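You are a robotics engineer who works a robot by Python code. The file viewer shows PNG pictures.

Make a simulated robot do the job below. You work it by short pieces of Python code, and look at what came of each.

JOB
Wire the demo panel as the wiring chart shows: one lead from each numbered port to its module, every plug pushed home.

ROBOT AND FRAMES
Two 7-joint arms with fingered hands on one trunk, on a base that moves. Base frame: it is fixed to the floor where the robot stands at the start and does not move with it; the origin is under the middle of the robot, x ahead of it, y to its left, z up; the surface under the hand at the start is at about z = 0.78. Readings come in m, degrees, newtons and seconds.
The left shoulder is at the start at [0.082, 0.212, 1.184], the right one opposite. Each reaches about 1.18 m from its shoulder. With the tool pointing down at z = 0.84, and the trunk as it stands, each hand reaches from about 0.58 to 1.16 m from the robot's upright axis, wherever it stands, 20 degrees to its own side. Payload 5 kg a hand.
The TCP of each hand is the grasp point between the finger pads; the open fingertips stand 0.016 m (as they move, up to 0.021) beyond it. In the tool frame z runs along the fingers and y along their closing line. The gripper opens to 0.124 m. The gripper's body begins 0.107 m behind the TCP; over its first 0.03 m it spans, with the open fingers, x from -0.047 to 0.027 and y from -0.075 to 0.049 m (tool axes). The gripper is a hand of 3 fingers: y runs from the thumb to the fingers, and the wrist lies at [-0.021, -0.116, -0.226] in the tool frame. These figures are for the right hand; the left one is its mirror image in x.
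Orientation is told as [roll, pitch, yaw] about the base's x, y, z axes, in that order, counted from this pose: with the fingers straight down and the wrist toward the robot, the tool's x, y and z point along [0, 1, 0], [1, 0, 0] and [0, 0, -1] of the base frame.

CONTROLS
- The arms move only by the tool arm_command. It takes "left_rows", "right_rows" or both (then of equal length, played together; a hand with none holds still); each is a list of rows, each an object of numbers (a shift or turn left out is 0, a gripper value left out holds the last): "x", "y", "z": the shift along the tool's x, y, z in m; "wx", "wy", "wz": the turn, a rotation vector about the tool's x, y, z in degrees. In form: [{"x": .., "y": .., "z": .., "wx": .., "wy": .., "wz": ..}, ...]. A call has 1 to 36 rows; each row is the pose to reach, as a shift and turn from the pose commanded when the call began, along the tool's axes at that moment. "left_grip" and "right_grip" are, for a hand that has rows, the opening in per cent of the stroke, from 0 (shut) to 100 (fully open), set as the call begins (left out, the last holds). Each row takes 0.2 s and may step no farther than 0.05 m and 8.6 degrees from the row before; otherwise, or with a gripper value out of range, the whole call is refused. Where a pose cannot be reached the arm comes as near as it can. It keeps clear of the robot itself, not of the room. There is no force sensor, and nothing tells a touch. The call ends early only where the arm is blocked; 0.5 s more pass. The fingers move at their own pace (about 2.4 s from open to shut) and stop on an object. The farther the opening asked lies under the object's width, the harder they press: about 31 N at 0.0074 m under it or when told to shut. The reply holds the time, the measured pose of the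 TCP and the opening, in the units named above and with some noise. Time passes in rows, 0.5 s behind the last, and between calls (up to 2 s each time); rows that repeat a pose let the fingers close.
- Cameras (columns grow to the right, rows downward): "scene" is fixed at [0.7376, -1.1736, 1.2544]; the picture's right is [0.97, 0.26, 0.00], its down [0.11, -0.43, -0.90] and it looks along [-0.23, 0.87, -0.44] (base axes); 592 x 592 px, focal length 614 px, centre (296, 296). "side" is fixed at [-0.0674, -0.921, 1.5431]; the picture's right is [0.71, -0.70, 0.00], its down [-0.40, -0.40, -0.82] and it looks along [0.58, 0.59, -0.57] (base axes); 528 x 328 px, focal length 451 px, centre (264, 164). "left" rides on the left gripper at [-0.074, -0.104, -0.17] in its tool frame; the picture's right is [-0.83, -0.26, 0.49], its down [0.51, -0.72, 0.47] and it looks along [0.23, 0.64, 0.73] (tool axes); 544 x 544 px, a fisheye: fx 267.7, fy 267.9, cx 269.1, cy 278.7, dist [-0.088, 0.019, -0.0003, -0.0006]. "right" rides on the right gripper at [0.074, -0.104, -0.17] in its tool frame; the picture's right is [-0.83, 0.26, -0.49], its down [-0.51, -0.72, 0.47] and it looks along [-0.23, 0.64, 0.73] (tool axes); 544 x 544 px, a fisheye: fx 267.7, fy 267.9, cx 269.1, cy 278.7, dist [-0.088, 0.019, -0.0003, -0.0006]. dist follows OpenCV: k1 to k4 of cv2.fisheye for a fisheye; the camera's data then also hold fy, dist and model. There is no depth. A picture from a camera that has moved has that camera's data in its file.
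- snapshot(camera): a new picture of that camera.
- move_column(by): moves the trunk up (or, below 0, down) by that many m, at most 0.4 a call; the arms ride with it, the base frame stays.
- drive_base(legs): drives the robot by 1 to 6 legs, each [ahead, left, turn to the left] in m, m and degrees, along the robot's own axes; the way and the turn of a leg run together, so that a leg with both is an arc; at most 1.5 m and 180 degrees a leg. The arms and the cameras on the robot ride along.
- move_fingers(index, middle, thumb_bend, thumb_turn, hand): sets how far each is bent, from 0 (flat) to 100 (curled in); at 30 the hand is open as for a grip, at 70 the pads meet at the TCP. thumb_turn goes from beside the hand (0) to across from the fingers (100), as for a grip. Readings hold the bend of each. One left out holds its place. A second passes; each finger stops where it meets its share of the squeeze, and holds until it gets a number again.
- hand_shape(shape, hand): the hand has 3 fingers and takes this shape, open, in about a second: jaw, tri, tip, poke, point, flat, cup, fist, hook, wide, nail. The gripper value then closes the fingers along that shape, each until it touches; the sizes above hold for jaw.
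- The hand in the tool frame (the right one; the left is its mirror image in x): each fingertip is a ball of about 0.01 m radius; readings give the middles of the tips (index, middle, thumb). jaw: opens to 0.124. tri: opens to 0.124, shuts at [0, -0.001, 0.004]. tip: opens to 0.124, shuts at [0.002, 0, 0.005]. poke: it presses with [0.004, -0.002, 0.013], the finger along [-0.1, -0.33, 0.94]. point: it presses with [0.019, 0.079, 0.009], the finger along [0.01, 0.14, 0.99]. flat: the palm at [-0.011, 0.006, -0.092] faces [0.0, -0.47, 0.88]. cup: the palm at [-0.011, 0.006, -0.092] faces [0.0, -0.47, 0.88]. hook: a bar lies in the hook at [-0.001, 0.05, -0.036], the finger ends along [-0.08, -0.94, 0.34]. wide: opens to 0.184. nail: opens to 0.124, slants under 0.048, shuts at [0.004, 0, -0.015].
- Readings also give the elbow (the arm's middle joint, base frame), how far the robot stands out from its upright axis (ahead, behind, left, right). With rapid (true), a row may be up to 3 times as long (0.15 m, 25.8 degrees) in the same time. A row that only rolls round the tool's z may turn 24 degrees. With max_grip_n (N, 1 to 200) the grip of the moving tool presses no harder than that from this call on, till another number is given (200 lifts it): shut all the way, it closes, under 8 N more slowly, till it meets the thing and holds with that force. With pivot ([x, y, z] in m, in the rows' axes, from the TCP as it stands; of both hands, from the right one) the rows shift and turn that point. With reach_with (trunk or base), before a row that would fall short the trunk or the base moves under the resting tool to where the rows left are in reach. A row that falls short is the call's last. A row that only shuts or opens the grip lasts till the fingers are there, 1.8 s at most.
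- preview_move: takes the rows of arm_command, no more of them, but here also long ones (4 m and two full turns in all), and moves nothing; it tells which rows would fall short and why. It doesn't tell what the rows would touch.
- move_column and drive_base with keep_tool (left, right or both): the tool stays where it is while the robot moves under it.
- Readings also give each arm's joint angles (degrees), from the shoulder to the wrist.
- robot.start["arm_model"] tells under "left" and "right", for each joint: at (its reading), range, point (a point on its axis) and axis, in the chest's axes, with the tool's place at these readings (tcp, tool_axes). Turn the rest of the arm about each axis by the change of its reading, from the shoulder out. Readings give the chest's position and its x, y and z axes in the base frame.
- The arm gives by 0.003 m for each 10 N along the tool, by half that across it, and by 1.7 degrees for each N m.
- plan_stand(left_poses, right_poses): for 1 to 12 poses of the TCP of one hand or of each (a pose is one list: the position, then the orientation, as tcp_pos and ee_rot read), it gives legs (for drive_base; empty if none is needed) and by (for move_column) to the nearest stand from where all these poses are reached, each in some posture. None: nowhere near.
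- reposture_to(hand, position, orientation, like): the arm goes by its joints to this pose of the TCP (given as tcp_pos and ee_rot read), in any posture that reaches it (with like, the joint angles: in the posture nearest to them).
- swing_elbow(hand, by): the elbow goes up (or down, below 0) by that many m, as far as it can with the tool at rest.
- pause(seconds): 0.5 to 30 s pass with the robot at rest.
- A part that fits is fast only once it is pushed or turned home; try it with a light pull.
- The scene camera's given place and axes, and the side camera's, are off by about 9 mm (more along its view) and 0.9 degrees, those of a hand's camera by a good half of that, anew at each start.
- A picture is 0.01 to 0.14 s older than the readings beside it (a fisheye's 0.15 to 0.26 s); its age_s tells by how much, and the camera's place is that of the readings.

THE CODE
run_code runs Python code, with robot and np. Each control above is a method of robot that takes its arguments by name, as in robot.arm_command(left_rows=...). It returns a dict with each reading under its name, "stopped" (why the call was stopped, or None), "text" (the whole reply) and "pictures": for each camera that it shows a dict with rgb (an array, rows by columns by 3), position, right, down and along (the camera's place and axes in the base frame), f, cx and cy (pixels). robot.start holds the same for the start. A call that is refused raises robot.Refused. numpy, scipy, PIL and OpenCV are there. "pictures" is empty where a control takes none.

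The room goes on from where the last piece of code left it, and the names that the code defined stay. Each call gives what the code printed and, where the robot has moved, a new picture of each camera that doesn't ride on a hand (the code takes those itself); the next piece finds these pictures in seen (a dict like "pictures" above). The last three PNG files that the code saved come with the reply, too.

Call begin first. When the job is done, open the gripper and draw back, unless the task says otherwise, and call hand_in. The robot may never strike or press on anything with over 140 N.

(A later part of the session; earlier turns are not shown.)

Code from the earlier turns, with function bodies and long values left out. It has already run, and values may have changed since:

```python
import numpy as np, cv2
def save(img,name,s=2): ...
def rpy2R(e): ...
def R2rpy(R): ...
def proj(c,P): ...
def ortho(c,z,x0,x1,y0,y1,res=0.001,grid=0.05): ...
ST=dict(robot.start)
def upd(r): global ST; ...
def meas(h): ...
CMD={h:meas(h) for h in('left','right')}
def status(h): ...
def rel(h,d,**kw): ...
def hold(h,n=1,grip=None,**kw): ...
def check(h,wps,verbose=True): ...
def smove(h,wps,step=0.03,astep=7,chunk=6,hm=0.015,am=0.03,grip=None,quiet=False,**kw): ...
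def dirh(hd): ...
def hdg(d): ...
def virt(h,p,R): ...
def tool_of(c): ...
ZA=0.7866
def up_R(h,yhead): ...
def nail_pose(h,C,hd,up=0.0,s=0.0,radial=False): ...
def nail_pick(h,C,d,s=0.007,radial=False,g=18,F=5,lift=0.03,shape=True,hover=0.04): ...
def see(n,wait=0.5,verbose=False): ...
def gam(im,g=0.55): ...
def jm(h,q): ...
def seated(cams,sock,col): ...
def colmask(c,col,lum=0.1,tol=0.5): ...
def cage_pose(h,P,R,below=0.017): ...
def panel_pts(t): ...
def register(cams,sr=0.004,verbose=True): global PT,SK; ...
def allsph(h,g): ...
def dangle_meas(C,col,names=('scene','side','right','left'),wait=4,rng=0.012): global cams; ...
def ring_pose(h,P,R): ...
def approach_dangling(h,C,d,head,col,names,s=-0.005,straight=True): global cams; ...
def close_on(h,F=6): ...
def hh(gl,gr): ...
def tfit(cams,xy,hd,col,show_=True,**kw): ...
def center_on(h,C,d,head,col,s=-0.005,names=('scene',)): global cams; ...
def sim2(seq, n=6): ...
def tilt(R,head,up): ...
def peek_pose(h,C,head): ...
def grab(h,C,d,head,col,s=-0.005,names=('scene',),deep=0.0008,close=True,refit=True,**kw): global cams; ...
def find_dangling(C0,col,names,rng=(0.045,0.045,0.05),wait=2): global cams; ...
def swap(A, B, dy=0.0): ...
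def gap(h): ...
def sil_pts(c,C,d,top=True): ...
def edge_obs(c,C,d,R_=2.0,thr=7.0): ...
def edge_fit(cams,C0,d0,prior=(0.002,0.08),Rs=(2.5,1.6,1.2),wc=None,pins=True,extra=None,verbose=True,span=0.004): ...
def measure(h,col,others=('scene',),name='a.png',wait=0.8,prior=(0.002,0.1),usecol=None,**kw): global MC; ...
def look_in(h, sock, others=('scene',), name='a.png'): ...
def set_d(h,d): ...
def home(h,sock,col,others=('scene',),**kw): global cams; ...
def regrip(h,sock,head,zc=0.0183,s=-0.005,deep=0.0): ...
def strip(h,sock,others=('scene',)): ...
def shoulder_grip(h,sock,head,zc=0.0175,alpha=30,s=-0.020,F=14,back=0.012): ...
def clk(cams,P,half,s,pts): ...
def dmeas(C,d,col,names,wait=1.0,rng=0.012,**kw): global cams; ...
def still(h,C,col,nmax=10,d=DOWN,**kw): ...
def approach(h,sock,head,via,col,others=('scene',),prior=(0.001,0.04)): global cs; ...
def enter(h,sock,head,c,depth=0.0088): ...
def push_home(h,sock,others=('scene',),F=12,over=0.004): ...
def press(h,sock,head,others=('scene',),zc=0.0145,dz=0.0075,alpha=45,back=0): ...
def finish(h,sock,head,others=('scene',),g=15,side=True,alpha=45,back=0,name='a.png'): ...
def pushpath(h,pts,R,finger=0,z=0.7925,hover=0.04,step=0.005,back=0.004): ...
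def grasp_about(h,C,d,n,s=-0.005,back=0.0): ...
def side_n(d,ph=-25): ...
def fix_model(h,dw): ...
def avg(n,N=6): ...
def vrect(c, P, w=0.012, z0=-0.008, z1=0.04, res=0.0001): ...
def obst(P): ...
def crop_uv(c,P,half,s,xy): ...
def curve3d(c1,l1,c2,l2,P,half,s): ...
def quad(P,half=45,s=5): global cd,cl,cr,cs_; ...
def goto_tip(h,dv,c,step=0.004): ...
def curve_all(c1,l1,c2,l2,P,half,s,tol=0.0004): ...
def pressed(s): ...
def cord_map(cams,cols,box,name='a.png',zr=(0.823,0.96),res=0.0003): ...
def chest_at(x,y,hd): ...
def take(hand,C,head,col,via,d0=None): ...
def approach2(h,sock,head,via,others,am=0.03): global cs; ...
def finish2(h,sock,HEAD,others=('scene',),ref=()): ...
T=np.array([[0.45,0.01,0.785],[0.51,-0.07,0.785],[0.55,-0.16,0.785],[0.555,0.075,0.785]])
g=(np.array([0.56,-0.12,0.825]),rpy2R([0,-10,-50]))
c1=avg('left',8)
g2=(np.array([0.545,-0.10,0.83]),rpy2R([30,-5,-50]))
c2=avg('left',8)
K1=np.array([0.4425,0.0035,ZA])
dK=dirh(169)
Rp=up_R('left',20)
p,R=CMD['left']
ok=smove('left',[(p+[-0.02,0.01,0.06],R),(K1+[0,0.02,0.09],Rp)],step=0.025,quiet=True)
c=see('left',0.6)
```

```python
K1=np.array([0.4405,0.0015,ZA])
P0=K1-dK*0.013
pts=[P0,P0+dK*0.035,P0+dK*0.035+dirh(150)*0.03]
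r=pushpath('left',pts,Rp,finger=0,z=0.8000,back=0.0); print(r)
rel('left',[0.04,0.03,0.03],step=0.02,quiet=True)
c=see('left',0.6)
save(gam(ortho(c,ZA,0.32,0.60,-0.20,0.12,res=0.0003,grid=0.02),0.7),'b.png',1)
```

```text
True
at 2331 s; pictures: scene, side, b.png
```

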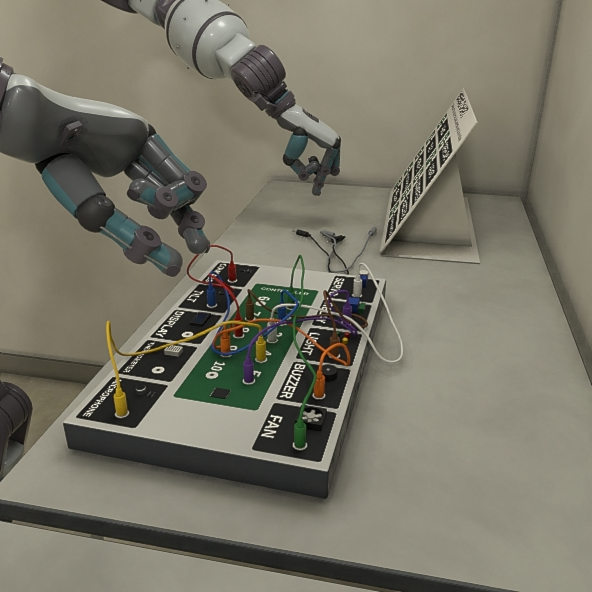

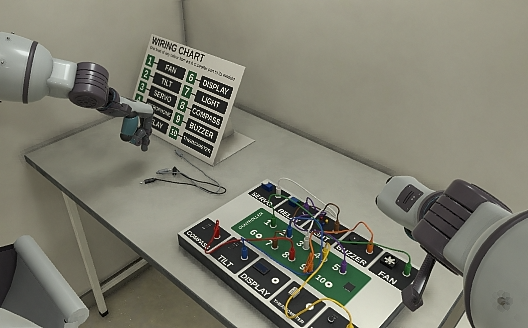

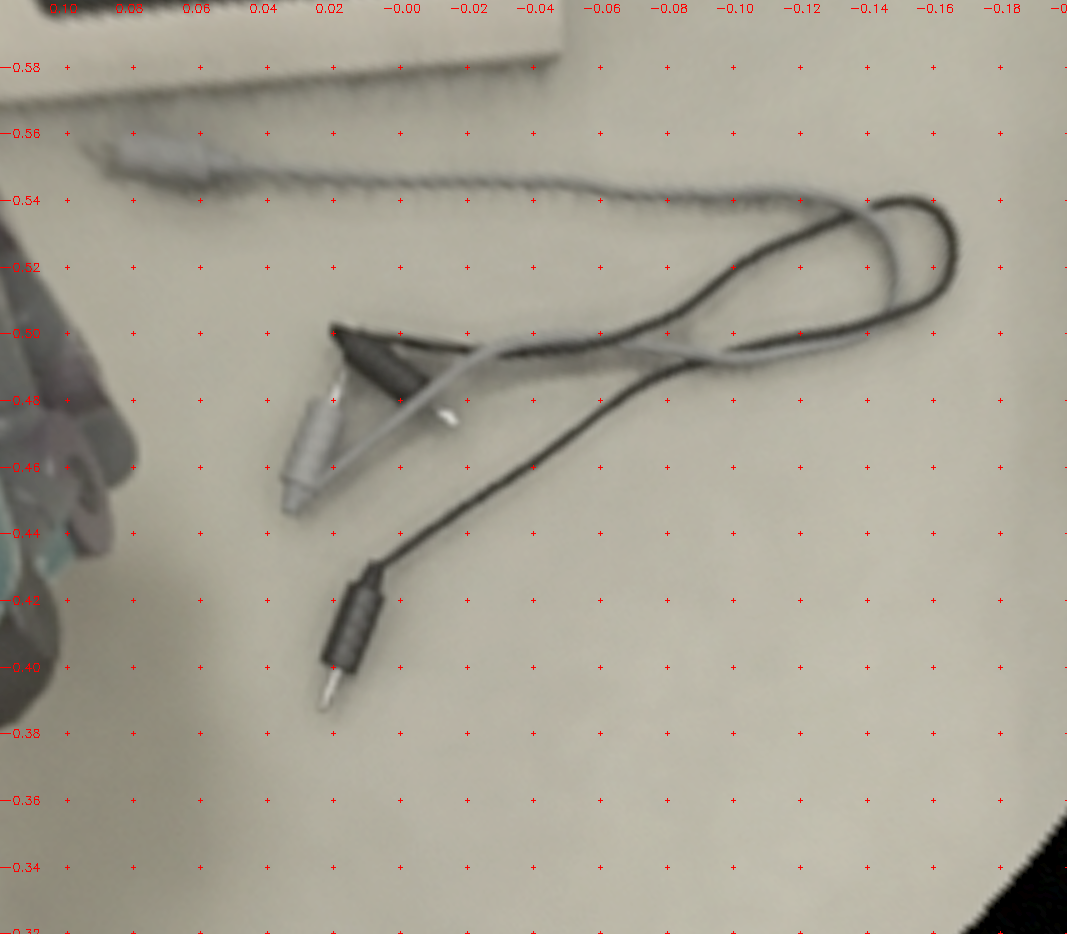

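```python
A='left';B='right';col='black'
K1,dK=tfit([c],(0.411,0.0145),160,'black')
g=nail_pose(A,K1,hdg(dK),s=0.004); gh=nail_pose(A,K1,hdg(dK),up=0.07,s=0.004); print(R2rpy(g[1]))
r=check(A,[gh,g],verbose=False); print(r,jm(A,r['q']))
if r['ok'] and jm(A,r['q'])>10:
    ok=smove(A,[gh],step=0.025,quiet=True); print(ok)
    upd(robot.hand_shape(shape='nail',hand=A)); hold(A,2,17,max_grip_n=5); status(A)
    cl=see('left',0.6); save(cl['rgb'],'b.png',2)
    C1,d1=tfit([cl],K1[:2],hdg(dK),'black')
```

```text
black C [0.4114 0.0142 0.7866] hd 158.9
[ 0.      0.     73.9298]
{'hand': (0.013, 'table'), 'arm': (0.148, 'lwall'), 'aa': 0.457, 'ok': True, 'q': array([ 52.,  66., -63., 107.,  29., -90., 120.])} 25.0
True
left p [0.4032 0.0149 0.8437] rpy [0.1, 0.3, 73.8] w 0.0236 q [56.5, 69.3, -62.0, 112.6, 33.9, -94.6, 118.2] elb [0.0116, 0.1716, 1.1822]
black C [0.4121 0.0125 0.7866] hd 158.7
at 2338 s; pictures: scene, side, b.png, a.png
```

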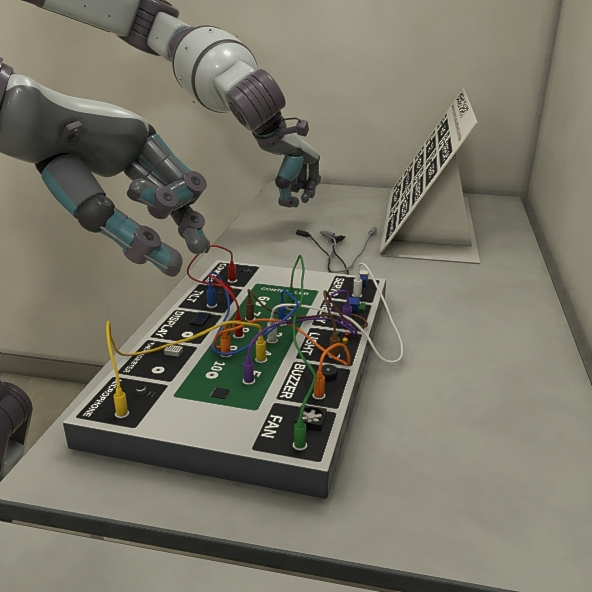

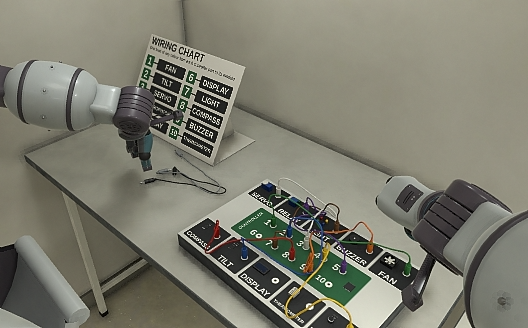

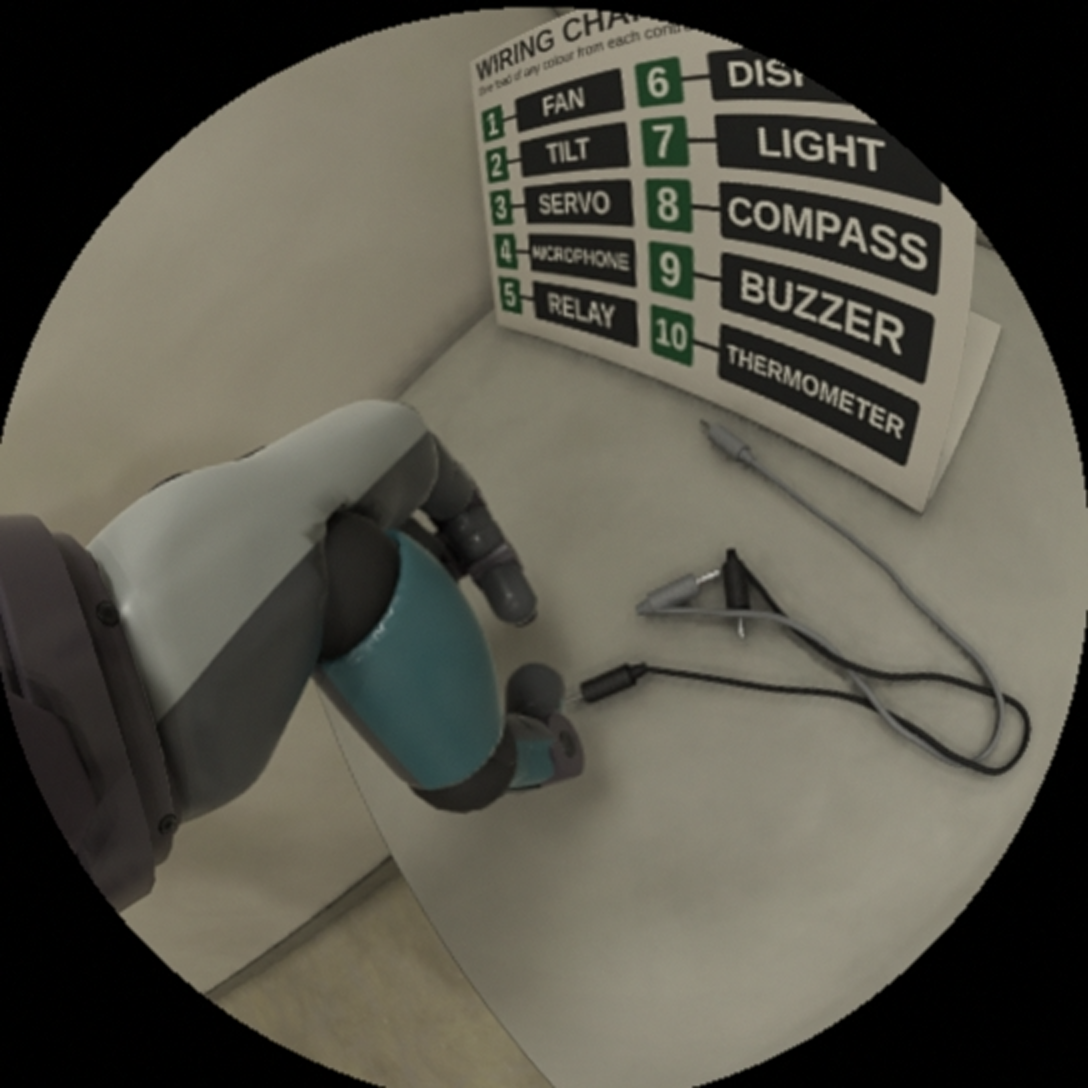

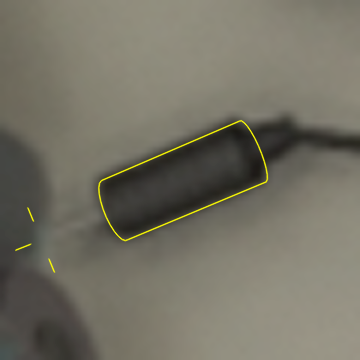

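```python
off=meas(A)[0]-tool_of(cl)[0]
r=nail_pick(A,C1+off*[1,1,0],d1,s=0.004,g=17,shape=False); print(r,gap(A))
if r and gap(A)>0.024:
    wp=[(np.array([0.395,0.04,0.815]),rpy2R([0,0,45])),(np.array([0.385,0.07,0.82]),rpy2R([0,0,20]))]
    ok=smove(A,wp,step=0.008,astep=5,quiet=True); print(ok,gap(A))
cl=see('left',0.6); save(cl['rgb'],'b.png',2)
```

```text
left p [0.4027 0.0156 0.8145] rpy [0.1, 0.3, 73.8] w 0.0224 q [56.1, 68.1, -64.2, 110.2, 32.3, -92.3, 119.4] elb [0.016, 0.1697, 1.17]
   arm (0.187, 'lwall') hand (0.053, 'table') aa 0.459
tips z [0.7885 0.7908] mid-C [-1.7694 -1.3494  3.051 ]
nail 0.0078 [75.0, 99.0, 50.0, 100.0] [[-0.006, 0.0115, -0.0151], [0.0132, -0.0039, -0.0674], [-0.0026, -0.0162, -0.0173]]
nail 0.0073 [74.0, 99.0, 50.0, 100.0] [[-0.006, 0.0115, -0.0151], [0.0129, -0.0037, -0.0684], [-0.0026, -0.0162, -0.0173]]
True 0.0277
True 0.0262
at 2348 s; pictures: scene, side, b.png
```

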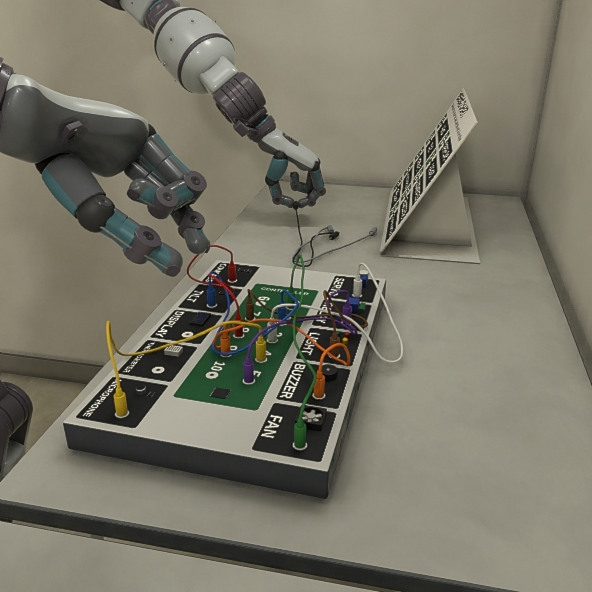

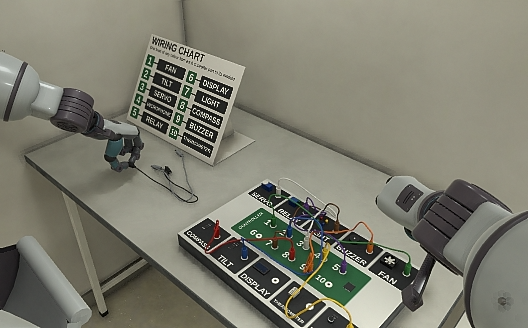

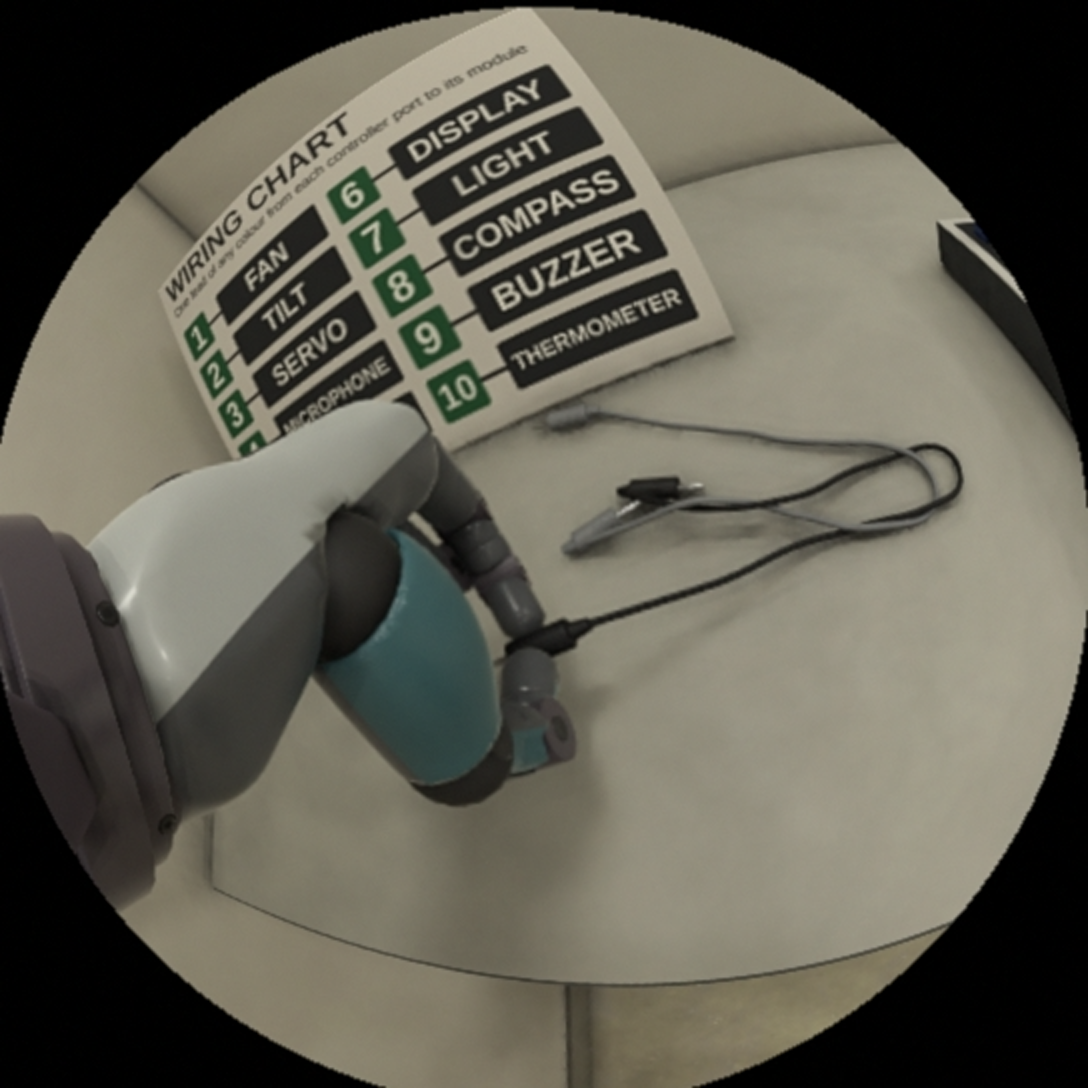

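```python
save(gam(ortho(cl,0.784,0.34,0.60,-0.18,0.12,res=0.0003,grid=0.02),0.7),'b.png',1)
ok=smove(A,[(np.array([0.38,0.07,0.83]),rpy2R([0,0,-15]))],step=0.008,astep=5,quiet=True); print(ok,gap(A))
for yh in (30,45,60):
    Rp=up_R('right',yh); P=np.array([0.505,-0.06,0.80])
    wp=[(np.array([0.50,-0.45,1.08]),rpy2R([-15,-5,50])),(P+[0,-0.03,0.2],Rp),(P,Rp)]
    r=check('right',wp,verbose=False); print(yh,r,jm('right',r['q']))
```

```text
True 0.0265
30 {'hand': (0.039, 'table'), 'arm': (0.151, 'panel'), 'aa': 0.064, 'ok': True, 'q': array([  92.,  -15., -110.,   60.,   47.,  -49.,   69.])} 8.0
45 {'hand': (0.039, 'table'), 'arm': (0.143, 'panel'), 'aa': 0.094, 'ok': True, 'q': array([  93.,  -14., -111.,   60.,   56.,  -39.,   50.])} 9.0
60 {'hand': (0.039, 'table'), 'arm': (0.137, 'panel'), 'aa': 0.082, 'ok': True, 'q': array([  93.,  -13., -111.,   57.,   73.,  -32.,   22.])} 10.0
at 2351 s; pictures: scene, side, b.png
```

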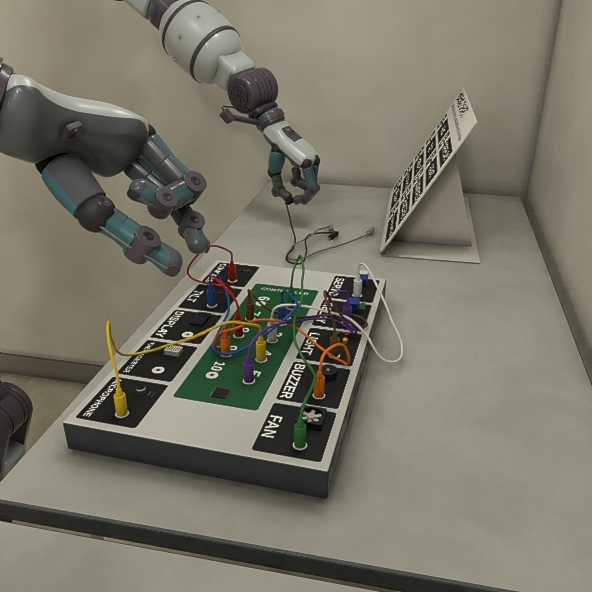

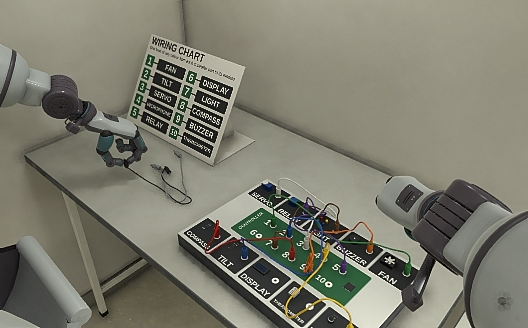

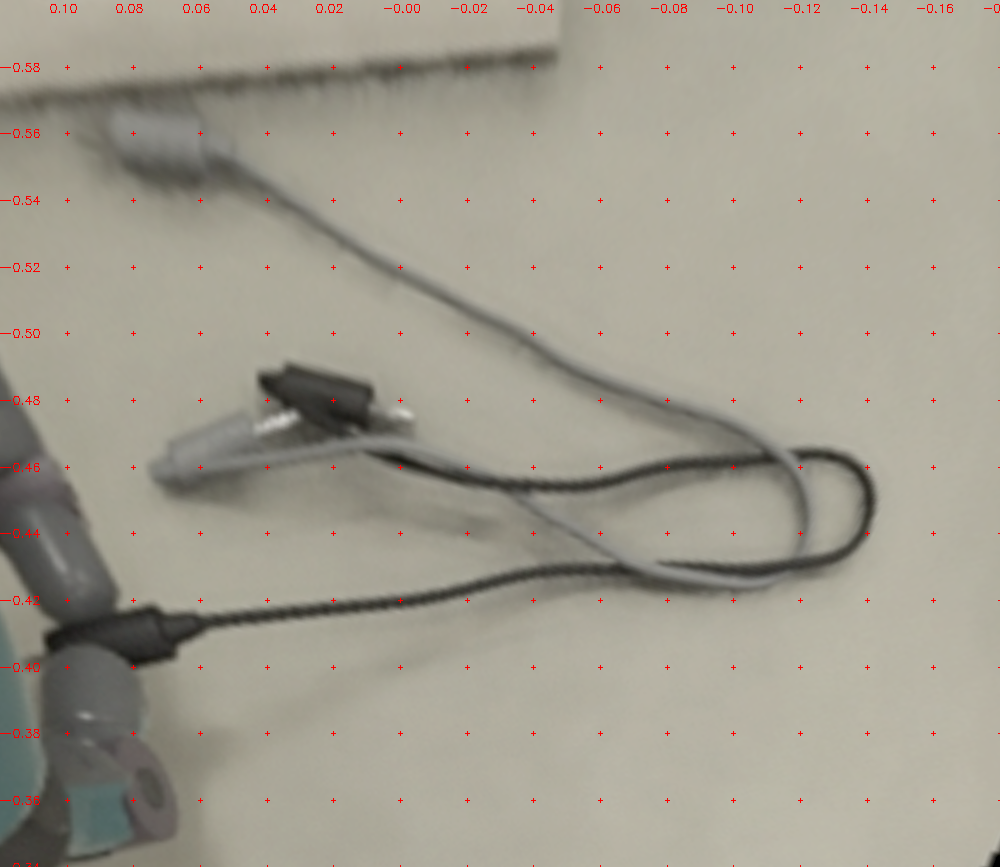

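```python
import inspect, time
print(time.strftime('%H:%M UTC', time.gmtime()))
status()
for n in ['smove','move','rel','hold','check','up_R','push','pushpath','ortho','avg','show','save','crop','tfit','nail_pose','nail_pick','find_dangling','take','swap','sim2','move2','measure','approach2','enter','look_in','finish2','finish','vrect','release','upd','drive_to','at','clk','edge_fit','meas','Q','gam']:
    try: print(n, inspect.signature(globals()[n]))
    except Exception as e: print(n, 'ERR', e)
```

```text
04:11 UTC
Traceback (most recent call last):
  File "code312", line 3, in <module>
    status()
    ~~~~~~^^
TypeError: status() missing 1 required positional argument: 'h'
at 2351 s; pictures: none, as the robot has not moved
```

```python
status('left'); status('right')
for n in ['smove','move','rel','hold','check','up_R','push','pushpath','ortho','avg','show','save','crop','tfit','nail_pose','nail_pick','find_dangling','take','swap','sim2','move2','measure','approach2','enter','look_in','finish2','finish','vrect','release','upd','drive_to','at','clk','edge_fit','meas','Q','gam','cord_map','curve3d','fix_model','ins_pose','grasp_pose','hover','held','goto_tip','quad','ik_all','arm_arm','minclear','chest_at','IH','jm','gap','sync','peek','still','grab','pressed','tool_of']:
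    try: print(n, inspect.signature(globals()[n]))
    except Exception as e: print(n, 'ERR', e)
```

```text
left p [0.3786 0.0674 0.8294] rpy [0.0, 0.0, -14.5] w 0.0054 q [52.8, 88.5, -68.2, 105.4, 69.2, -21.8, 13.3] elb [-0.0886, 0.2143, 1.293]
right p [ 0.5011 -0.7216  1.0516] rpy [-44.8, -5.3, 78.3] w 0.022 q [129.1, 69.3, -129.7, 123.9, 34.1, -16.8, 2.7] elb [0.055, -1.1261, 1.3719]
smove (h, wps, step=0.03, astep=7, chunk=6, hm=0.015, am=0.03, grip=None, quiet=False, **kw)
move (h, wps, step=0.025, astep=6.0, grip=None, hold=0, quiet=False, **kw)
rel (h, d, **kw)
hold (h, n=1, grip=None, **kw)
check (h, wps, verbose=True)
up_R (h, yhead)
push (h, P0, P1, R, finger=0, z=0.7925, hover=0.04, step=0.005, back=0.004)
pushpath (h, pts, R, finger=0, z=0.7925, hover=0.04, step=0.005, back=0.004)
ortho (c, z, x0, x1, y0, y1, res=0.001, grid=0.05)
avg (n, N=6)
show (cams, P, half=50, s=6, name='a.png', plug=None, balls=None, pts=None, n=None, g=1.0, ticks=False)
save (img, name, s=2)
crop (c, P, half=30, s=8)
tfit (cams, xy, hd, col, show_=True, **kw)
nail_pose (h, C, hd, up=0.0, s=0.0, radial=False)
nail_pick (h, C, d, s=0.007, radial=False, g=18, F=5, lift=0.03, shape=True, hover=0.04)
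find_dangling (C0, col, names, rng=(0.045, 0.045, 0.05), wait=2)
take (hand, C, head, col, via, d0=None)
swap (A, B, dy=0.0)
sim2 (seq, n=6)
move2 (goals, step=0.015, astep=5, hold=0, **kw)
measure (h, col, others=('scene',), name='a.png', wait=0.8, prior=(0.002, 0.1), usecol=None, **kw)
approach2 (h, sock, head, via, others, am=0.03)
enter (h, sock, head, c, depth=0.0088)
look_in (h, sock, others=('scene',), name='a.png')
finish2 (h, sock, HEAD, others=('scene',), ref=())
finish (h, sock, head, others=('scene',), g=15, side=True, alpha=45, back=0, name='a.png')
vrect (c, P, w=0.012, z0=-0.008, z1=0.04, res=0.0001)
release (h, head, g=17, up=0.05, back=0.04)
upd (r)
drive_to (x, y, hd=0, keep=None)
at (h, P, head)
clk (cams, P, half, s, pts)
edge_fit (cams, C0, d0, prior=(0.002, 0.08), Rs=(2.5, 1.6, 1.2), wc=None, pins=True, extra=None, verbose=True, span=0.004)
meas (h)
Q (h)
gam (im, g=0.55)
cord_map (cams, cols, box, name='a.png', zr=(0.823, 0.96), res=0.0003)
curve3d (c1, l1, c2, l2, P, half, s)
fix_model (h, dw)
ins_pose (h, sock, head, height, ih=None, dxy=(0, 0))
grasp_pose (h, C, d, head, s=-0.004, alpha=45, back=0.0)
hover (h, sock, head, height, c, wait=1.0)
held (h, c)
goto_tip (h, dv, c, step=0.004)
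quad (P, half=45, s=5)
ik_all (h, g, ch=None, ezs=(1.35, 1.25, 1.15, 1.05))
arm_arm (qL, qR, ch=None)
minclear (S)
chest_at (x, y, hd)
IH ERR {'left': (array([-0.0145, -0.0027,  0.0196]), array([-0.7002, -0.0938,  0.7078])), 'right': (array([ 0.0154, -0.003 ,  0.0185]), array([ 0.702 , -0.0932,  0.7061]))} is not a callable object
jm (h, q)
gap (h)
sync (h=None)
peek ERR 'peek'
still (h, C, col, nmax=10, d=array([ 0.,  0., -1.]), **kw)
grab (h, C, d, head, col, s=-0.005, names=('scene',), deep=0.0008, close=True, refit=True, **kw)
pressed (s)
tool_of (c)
at 2351 s; pictures: none, as the robot has not moved
```

```python
sc=avg('scene'); sd=avg('side'); lc=avg('left',3)
save(gam(sc['rgb']),'a.png',2)
o1=ortho(sc,0.783,0.28,0.62,-0.26,0.2,res=0.0005)
print(type(o1))
o2=ortho(lc,0.783,0.28,0.62,-0.26,0.2,res=0.0005)
o3=ortho(sd,0.783,0.28,0.62,-0.26,0.2,res=0.0005)
save(np.vstack([gam(np.array(o1)),gam(np.array(o2))]),'b.png',1)
save(gam(lc['rgb']),'c.png',2)
```

```text
<class 'numpy.ndarray'>
at 2352 s; pictures: a.png, b.png, c.png
```

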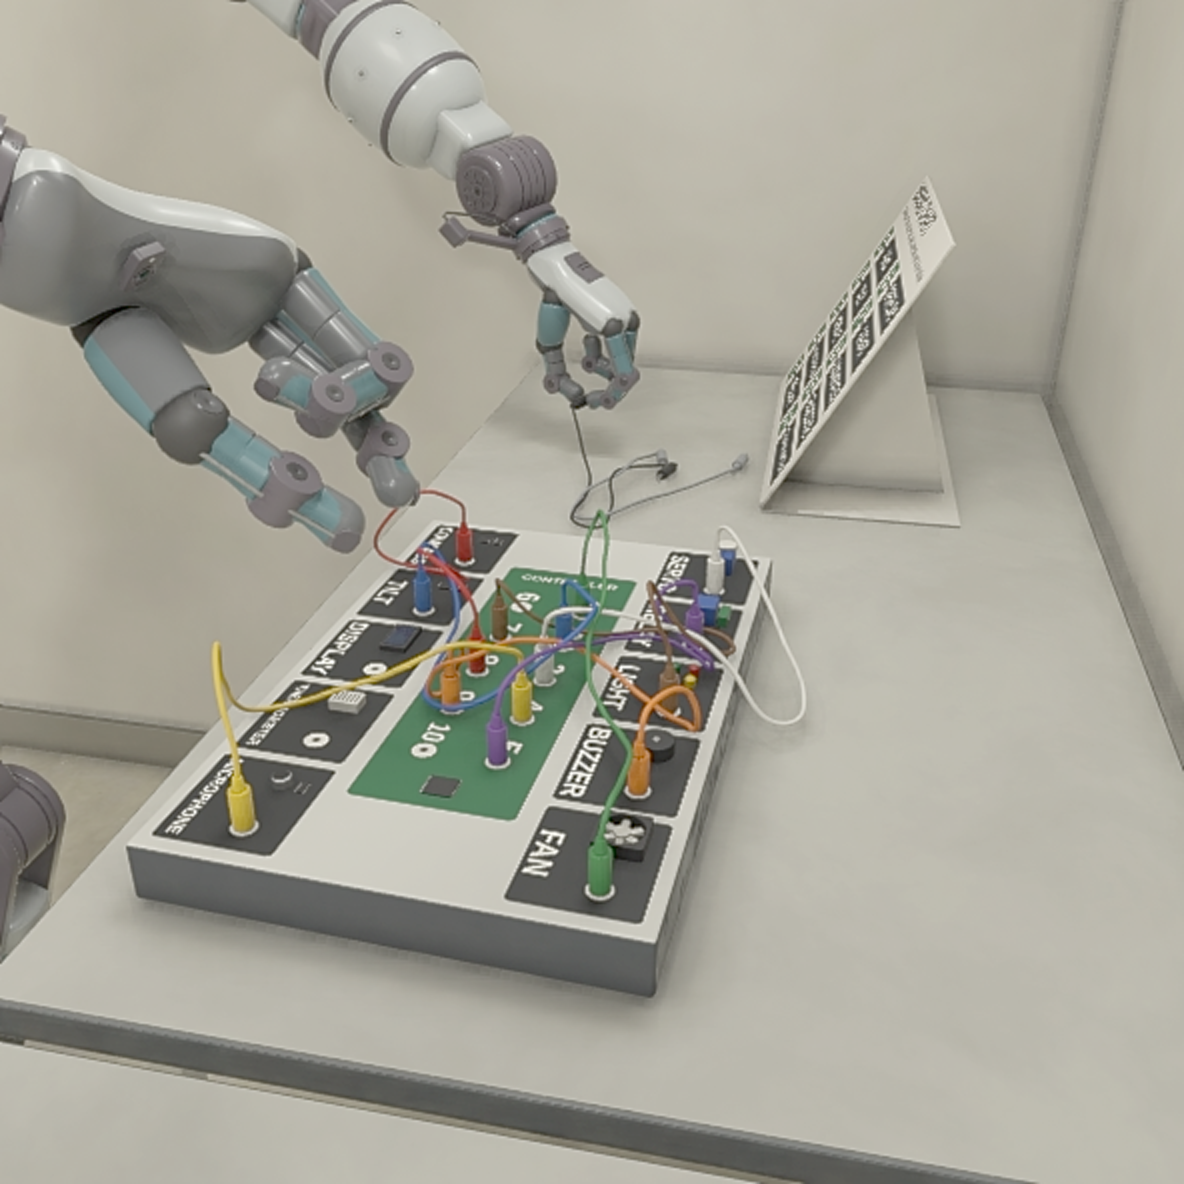

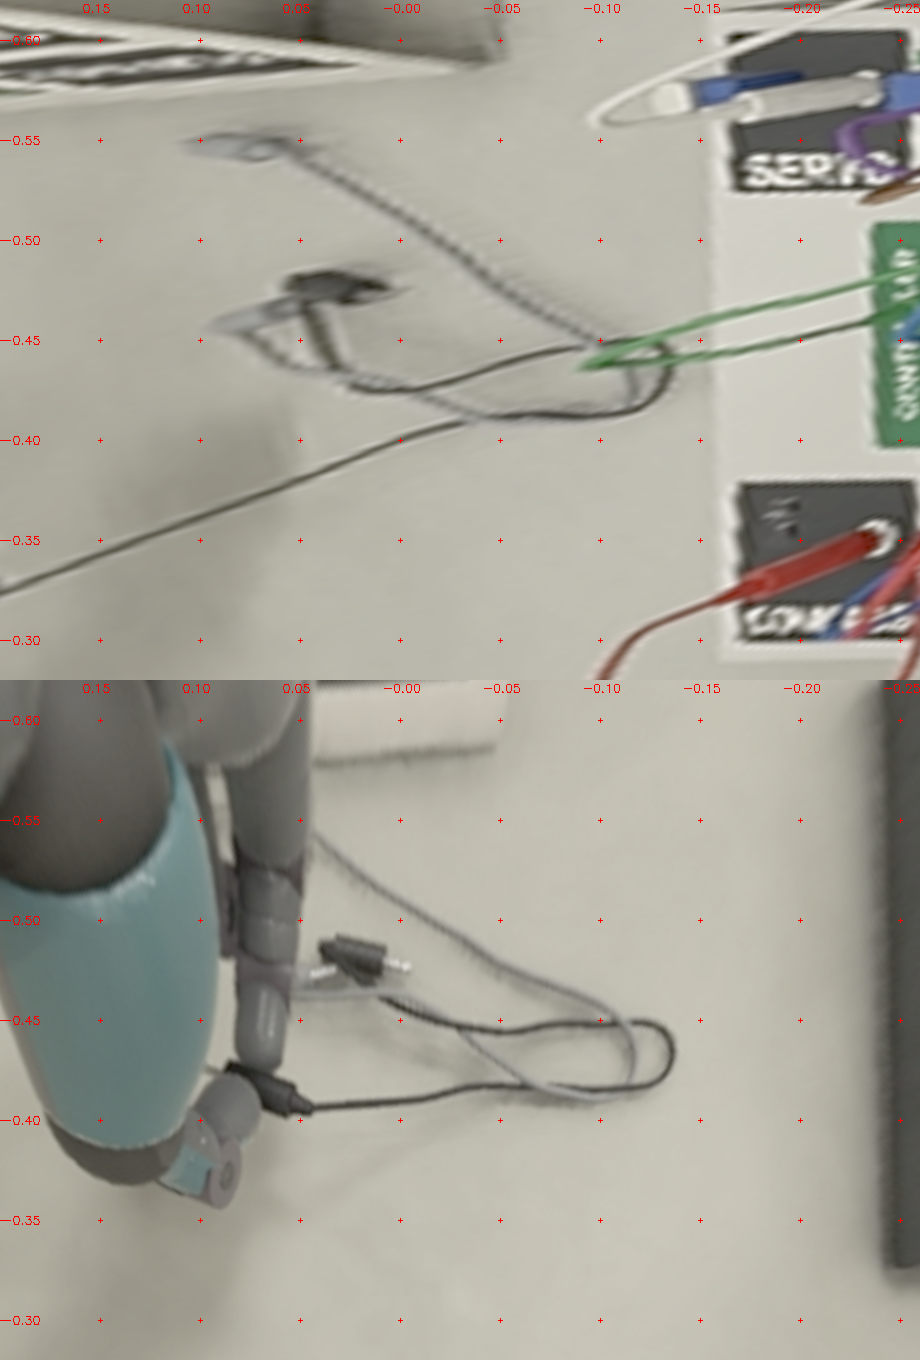

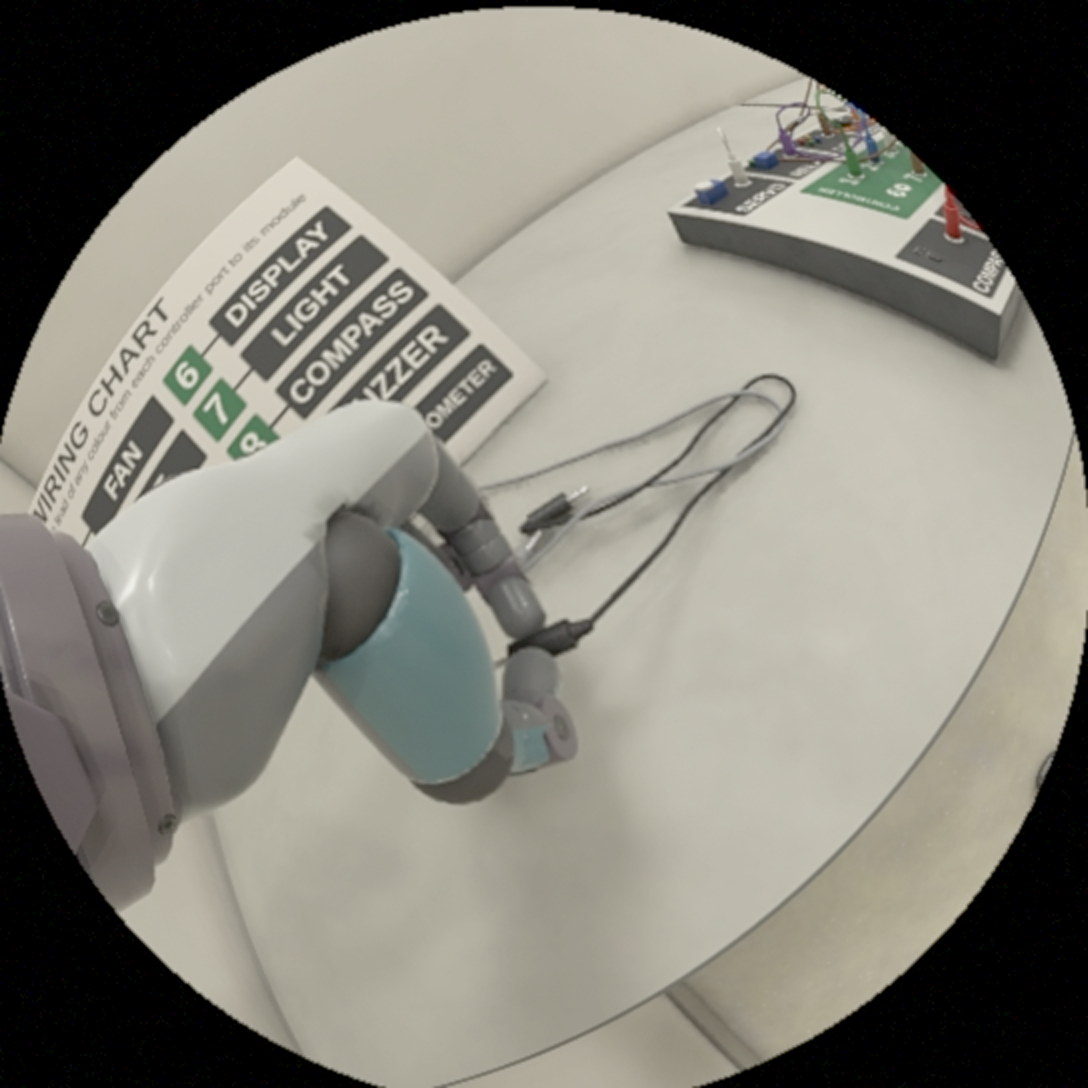

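```python
lc=avg('left',10); sc=avg('scene',10)
from PIL import Image
im=lc['rgb'][170:350,240:420]
Image.fromarray(np.clip(im,0,255).astype(np.uint8)).resize((1080,1080),Image.BICUBIC).save('a.png')
im=sc['rgb'][195:275,270:390]
Image.fromarray(np.clip(im,0,255).astype(np.uint8)).resize((1200,800),Image.BICUBIC).save('b.png')
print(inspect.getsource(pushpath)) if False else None
print(up_R('right',45))
print(CMD['left'], CMD['right'])
```

```text
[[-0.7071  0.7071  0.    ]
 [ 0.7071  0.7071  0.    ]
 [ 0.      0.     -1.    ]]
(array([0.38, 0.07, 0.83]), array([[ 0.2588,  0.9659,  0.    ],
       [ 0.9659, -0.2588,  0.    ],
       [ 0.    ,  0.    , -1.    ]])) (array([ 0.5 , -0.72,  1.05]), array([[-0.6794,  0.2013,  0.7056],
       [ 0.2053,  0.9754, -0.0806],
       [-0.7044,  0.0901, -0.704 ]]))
at 2352 s; pictures: a.png, b.png
```

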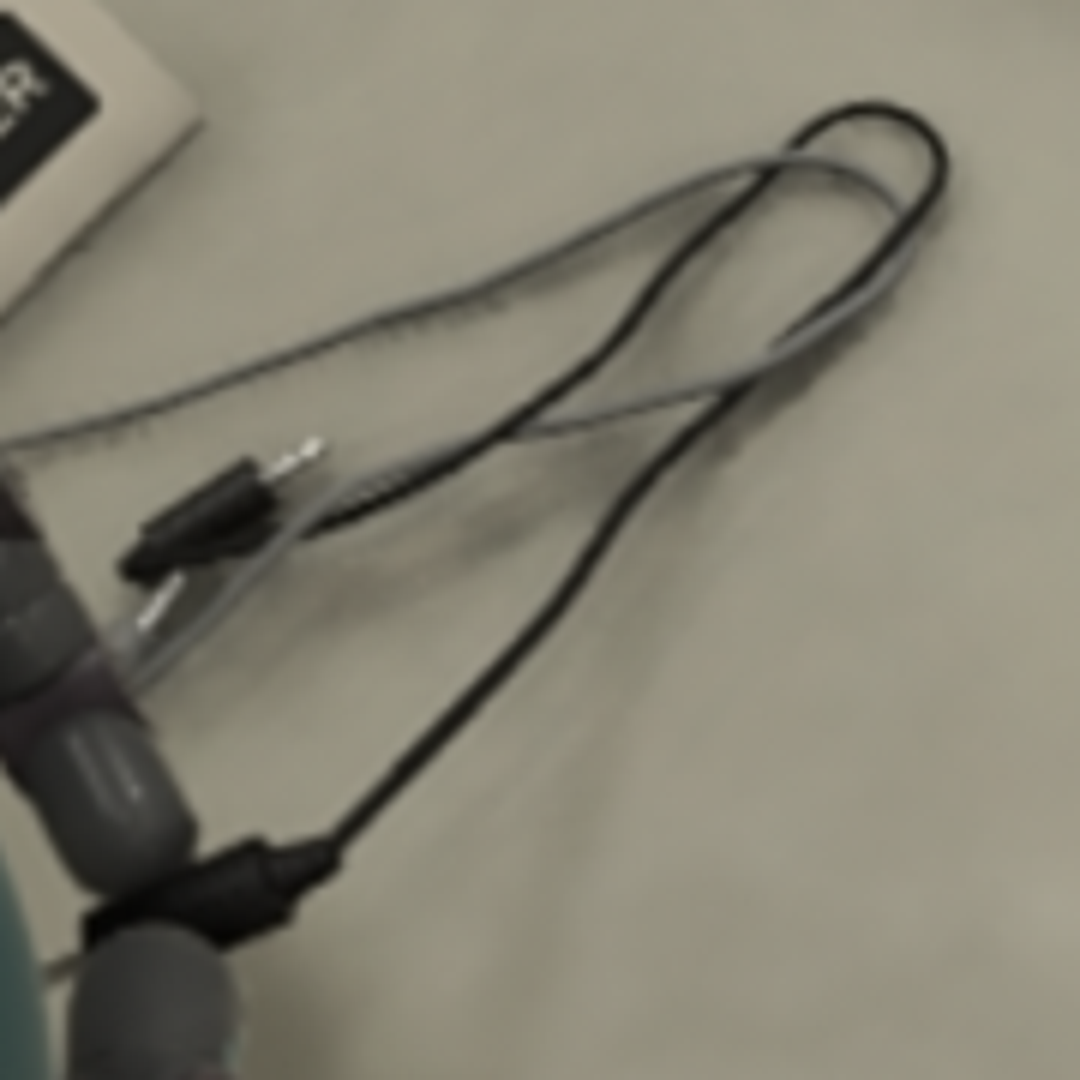

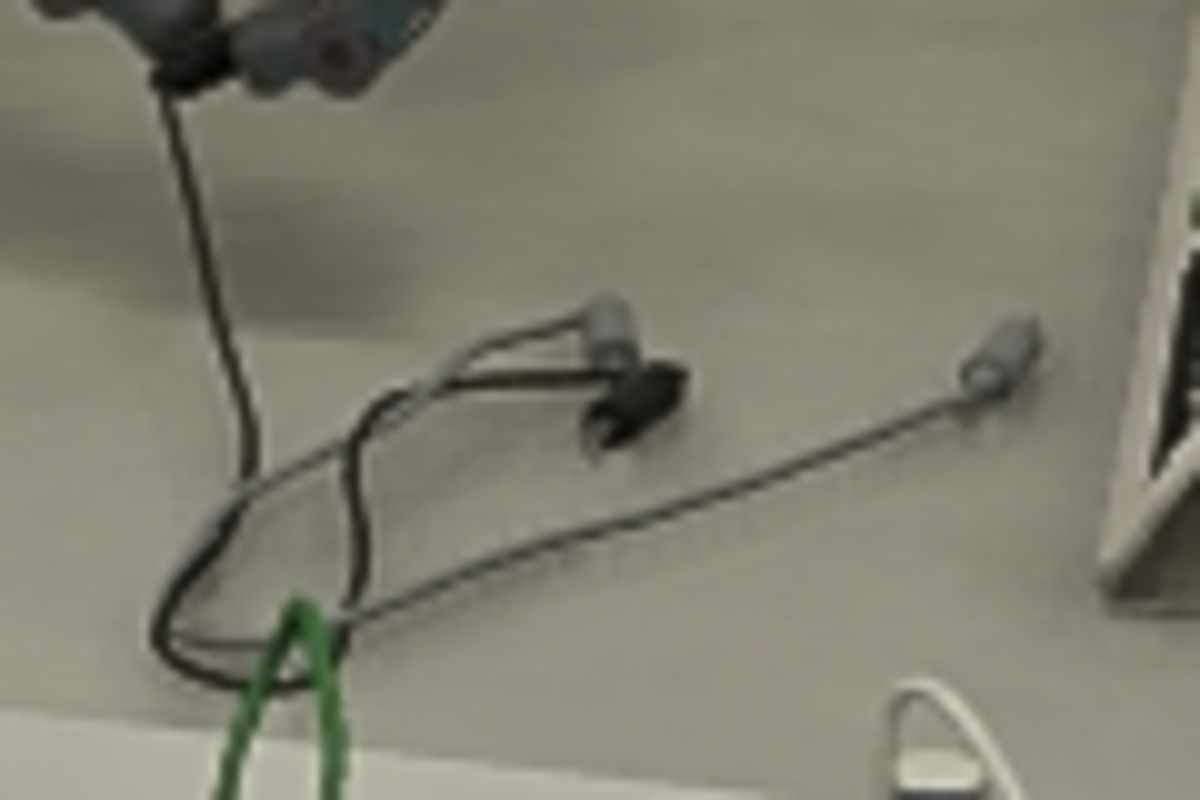

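```python
print([k for k in ST.keys()])
print({k:v for k,v in ST.items() if 'tip' in k or 'finger' in k})
from scipy.spatial.transform import Rotation as Rot
R0_=np.array([[0,1,0],[1,0,0],[0,0,-1.]]).T
def rpyR(r,p,y): return Rot.from_euler('xyz',[r,p,y],degrees=True).as_matrix()@R0_
print(rpyR(-44.8,-5.3,78.3))
Rp=up_R('right',45)
Ppin=np.array([0.480,-0.047,0.79])
wps=[(np.array([0.50,-0.60,1.08]),rpyR(-30,-5,65)),(np.array([0.50,-0.45,1.08]),rpyR(-15,-5,50)),(Ppin+[0,-0.05,0.22],Rp),(Ppin+[0,0,0.06],Rp)]
print(check('right',wps))
```

```text
['stopped', 'text', 'time_s', 'left_tcp_pos', 'left_ee_rot', 'left_width', 'left_shape', 'left_bend', 'left_fingertips', 'left_joint angles', 'left_elbow', 'right_tcp_pos', 'right_ee_rot', 'right_width', 'right_shape', 'right_bend', 'right_fingertips', 'right_joint angles', 'right_elbow', 'trunk travel left (down, up)', 'robot x, y, heading', 'stands out', 'chest position', 'chest axes', 'pictures', 'arm_model', "left joints allow a turn about the tool's z of", 'stopped in row 3 (left hand)', 'stopped in row 2 (left hand)', "right joints allow a turn about the tool's z of", 'right hand out of reach, approached as far as the arm can', 'left hand out of reach, approached as far as the arm can']
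{'left_fingertips': [[-0.0058, 0.0113, -0.0155], [0.0125, -0.0032, -0.0693], [-0.0033, -0.0152, -0.016]], 'right_fingertips': [[0.0019, 0.0187, 0.005], [-0.0138, -0.0045, -0.0574], [0.0002, -0.0205, 0.0029]]}
[[-0.6816  0.2019  0.7033]
 [ 0.2076  0.975  -0.0787]
 [-0.7016  0.0924 -0.7065]]
{'hand': (0.089, 'table'), 'arm': (0.186, 'mini'), 'aa': 0.068, 'ok': True, 'q': array([  98.,  -13., -110.,   66.,   56.,  -43.,   55.])}
{'hand': (0.089, 'table'), 'arm': (0.186, 'mini'), 'aa': 0.068, 'ok': True, 'q': array([  98.,  -13., -110.,   66.,   56.,  -43.,   55.])}
at 2352 s; pictures: none, as the robot has not moved
```

```python
upd(robot.hand_shape(shape='poke',hand='right'))
print(ST['right_fingertips'])
smove('right',wps)
status('right'); print(ST['right_fingertips'])
hold('right',2)
rc=avg('right',5); lc=avg('left',5); sc=avg('scene',5)
o1=ortho(rc,0.783,0.38,0.60,-0.18,0.12,res=0.0003)
o2=ortho(lc,0.783,0.38,0.60,-0.18,0.12,res=0.0003)
save(np.vstack([gam(o1),gam(o2)]),'a.png',1)
save(gam(rc['rgb']),'b.png',2)
```

```text
[[0.0025, 0.0088, 0.0059], [-0.0127, -0.0041, -0.0503], [0.0149, -0.0012, -0.0441]]
right p [ 0.479  -0.045   0.8522] rpy [0.4, -0.1, 45.1] w 0.0 q [86.4, -10.8, -94.0, 66.6, 45.5, -52.5, 44.3] elb [0.2977, -0.5653, 1.1501]
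   arm (0.178, 'panel') hand (0.091, 'table') aa 0.067
right p [ 0.479  -0.045   0.8522] rpy [0.4, -0.1, 45.1] w 0.0 q [86.4, -10.8, -94.0, 66.6, 45.5, -52.5, 44.3] elb [0.2977, -0.5653, 1.1501]
[[0.0044, 0.002, 0.0043], [-0.013, -0.0035, -0.0563], [0.0094, -0.0046, -0.05]]
at 2362 s; pictures: scene, side, a.png, b.png
```

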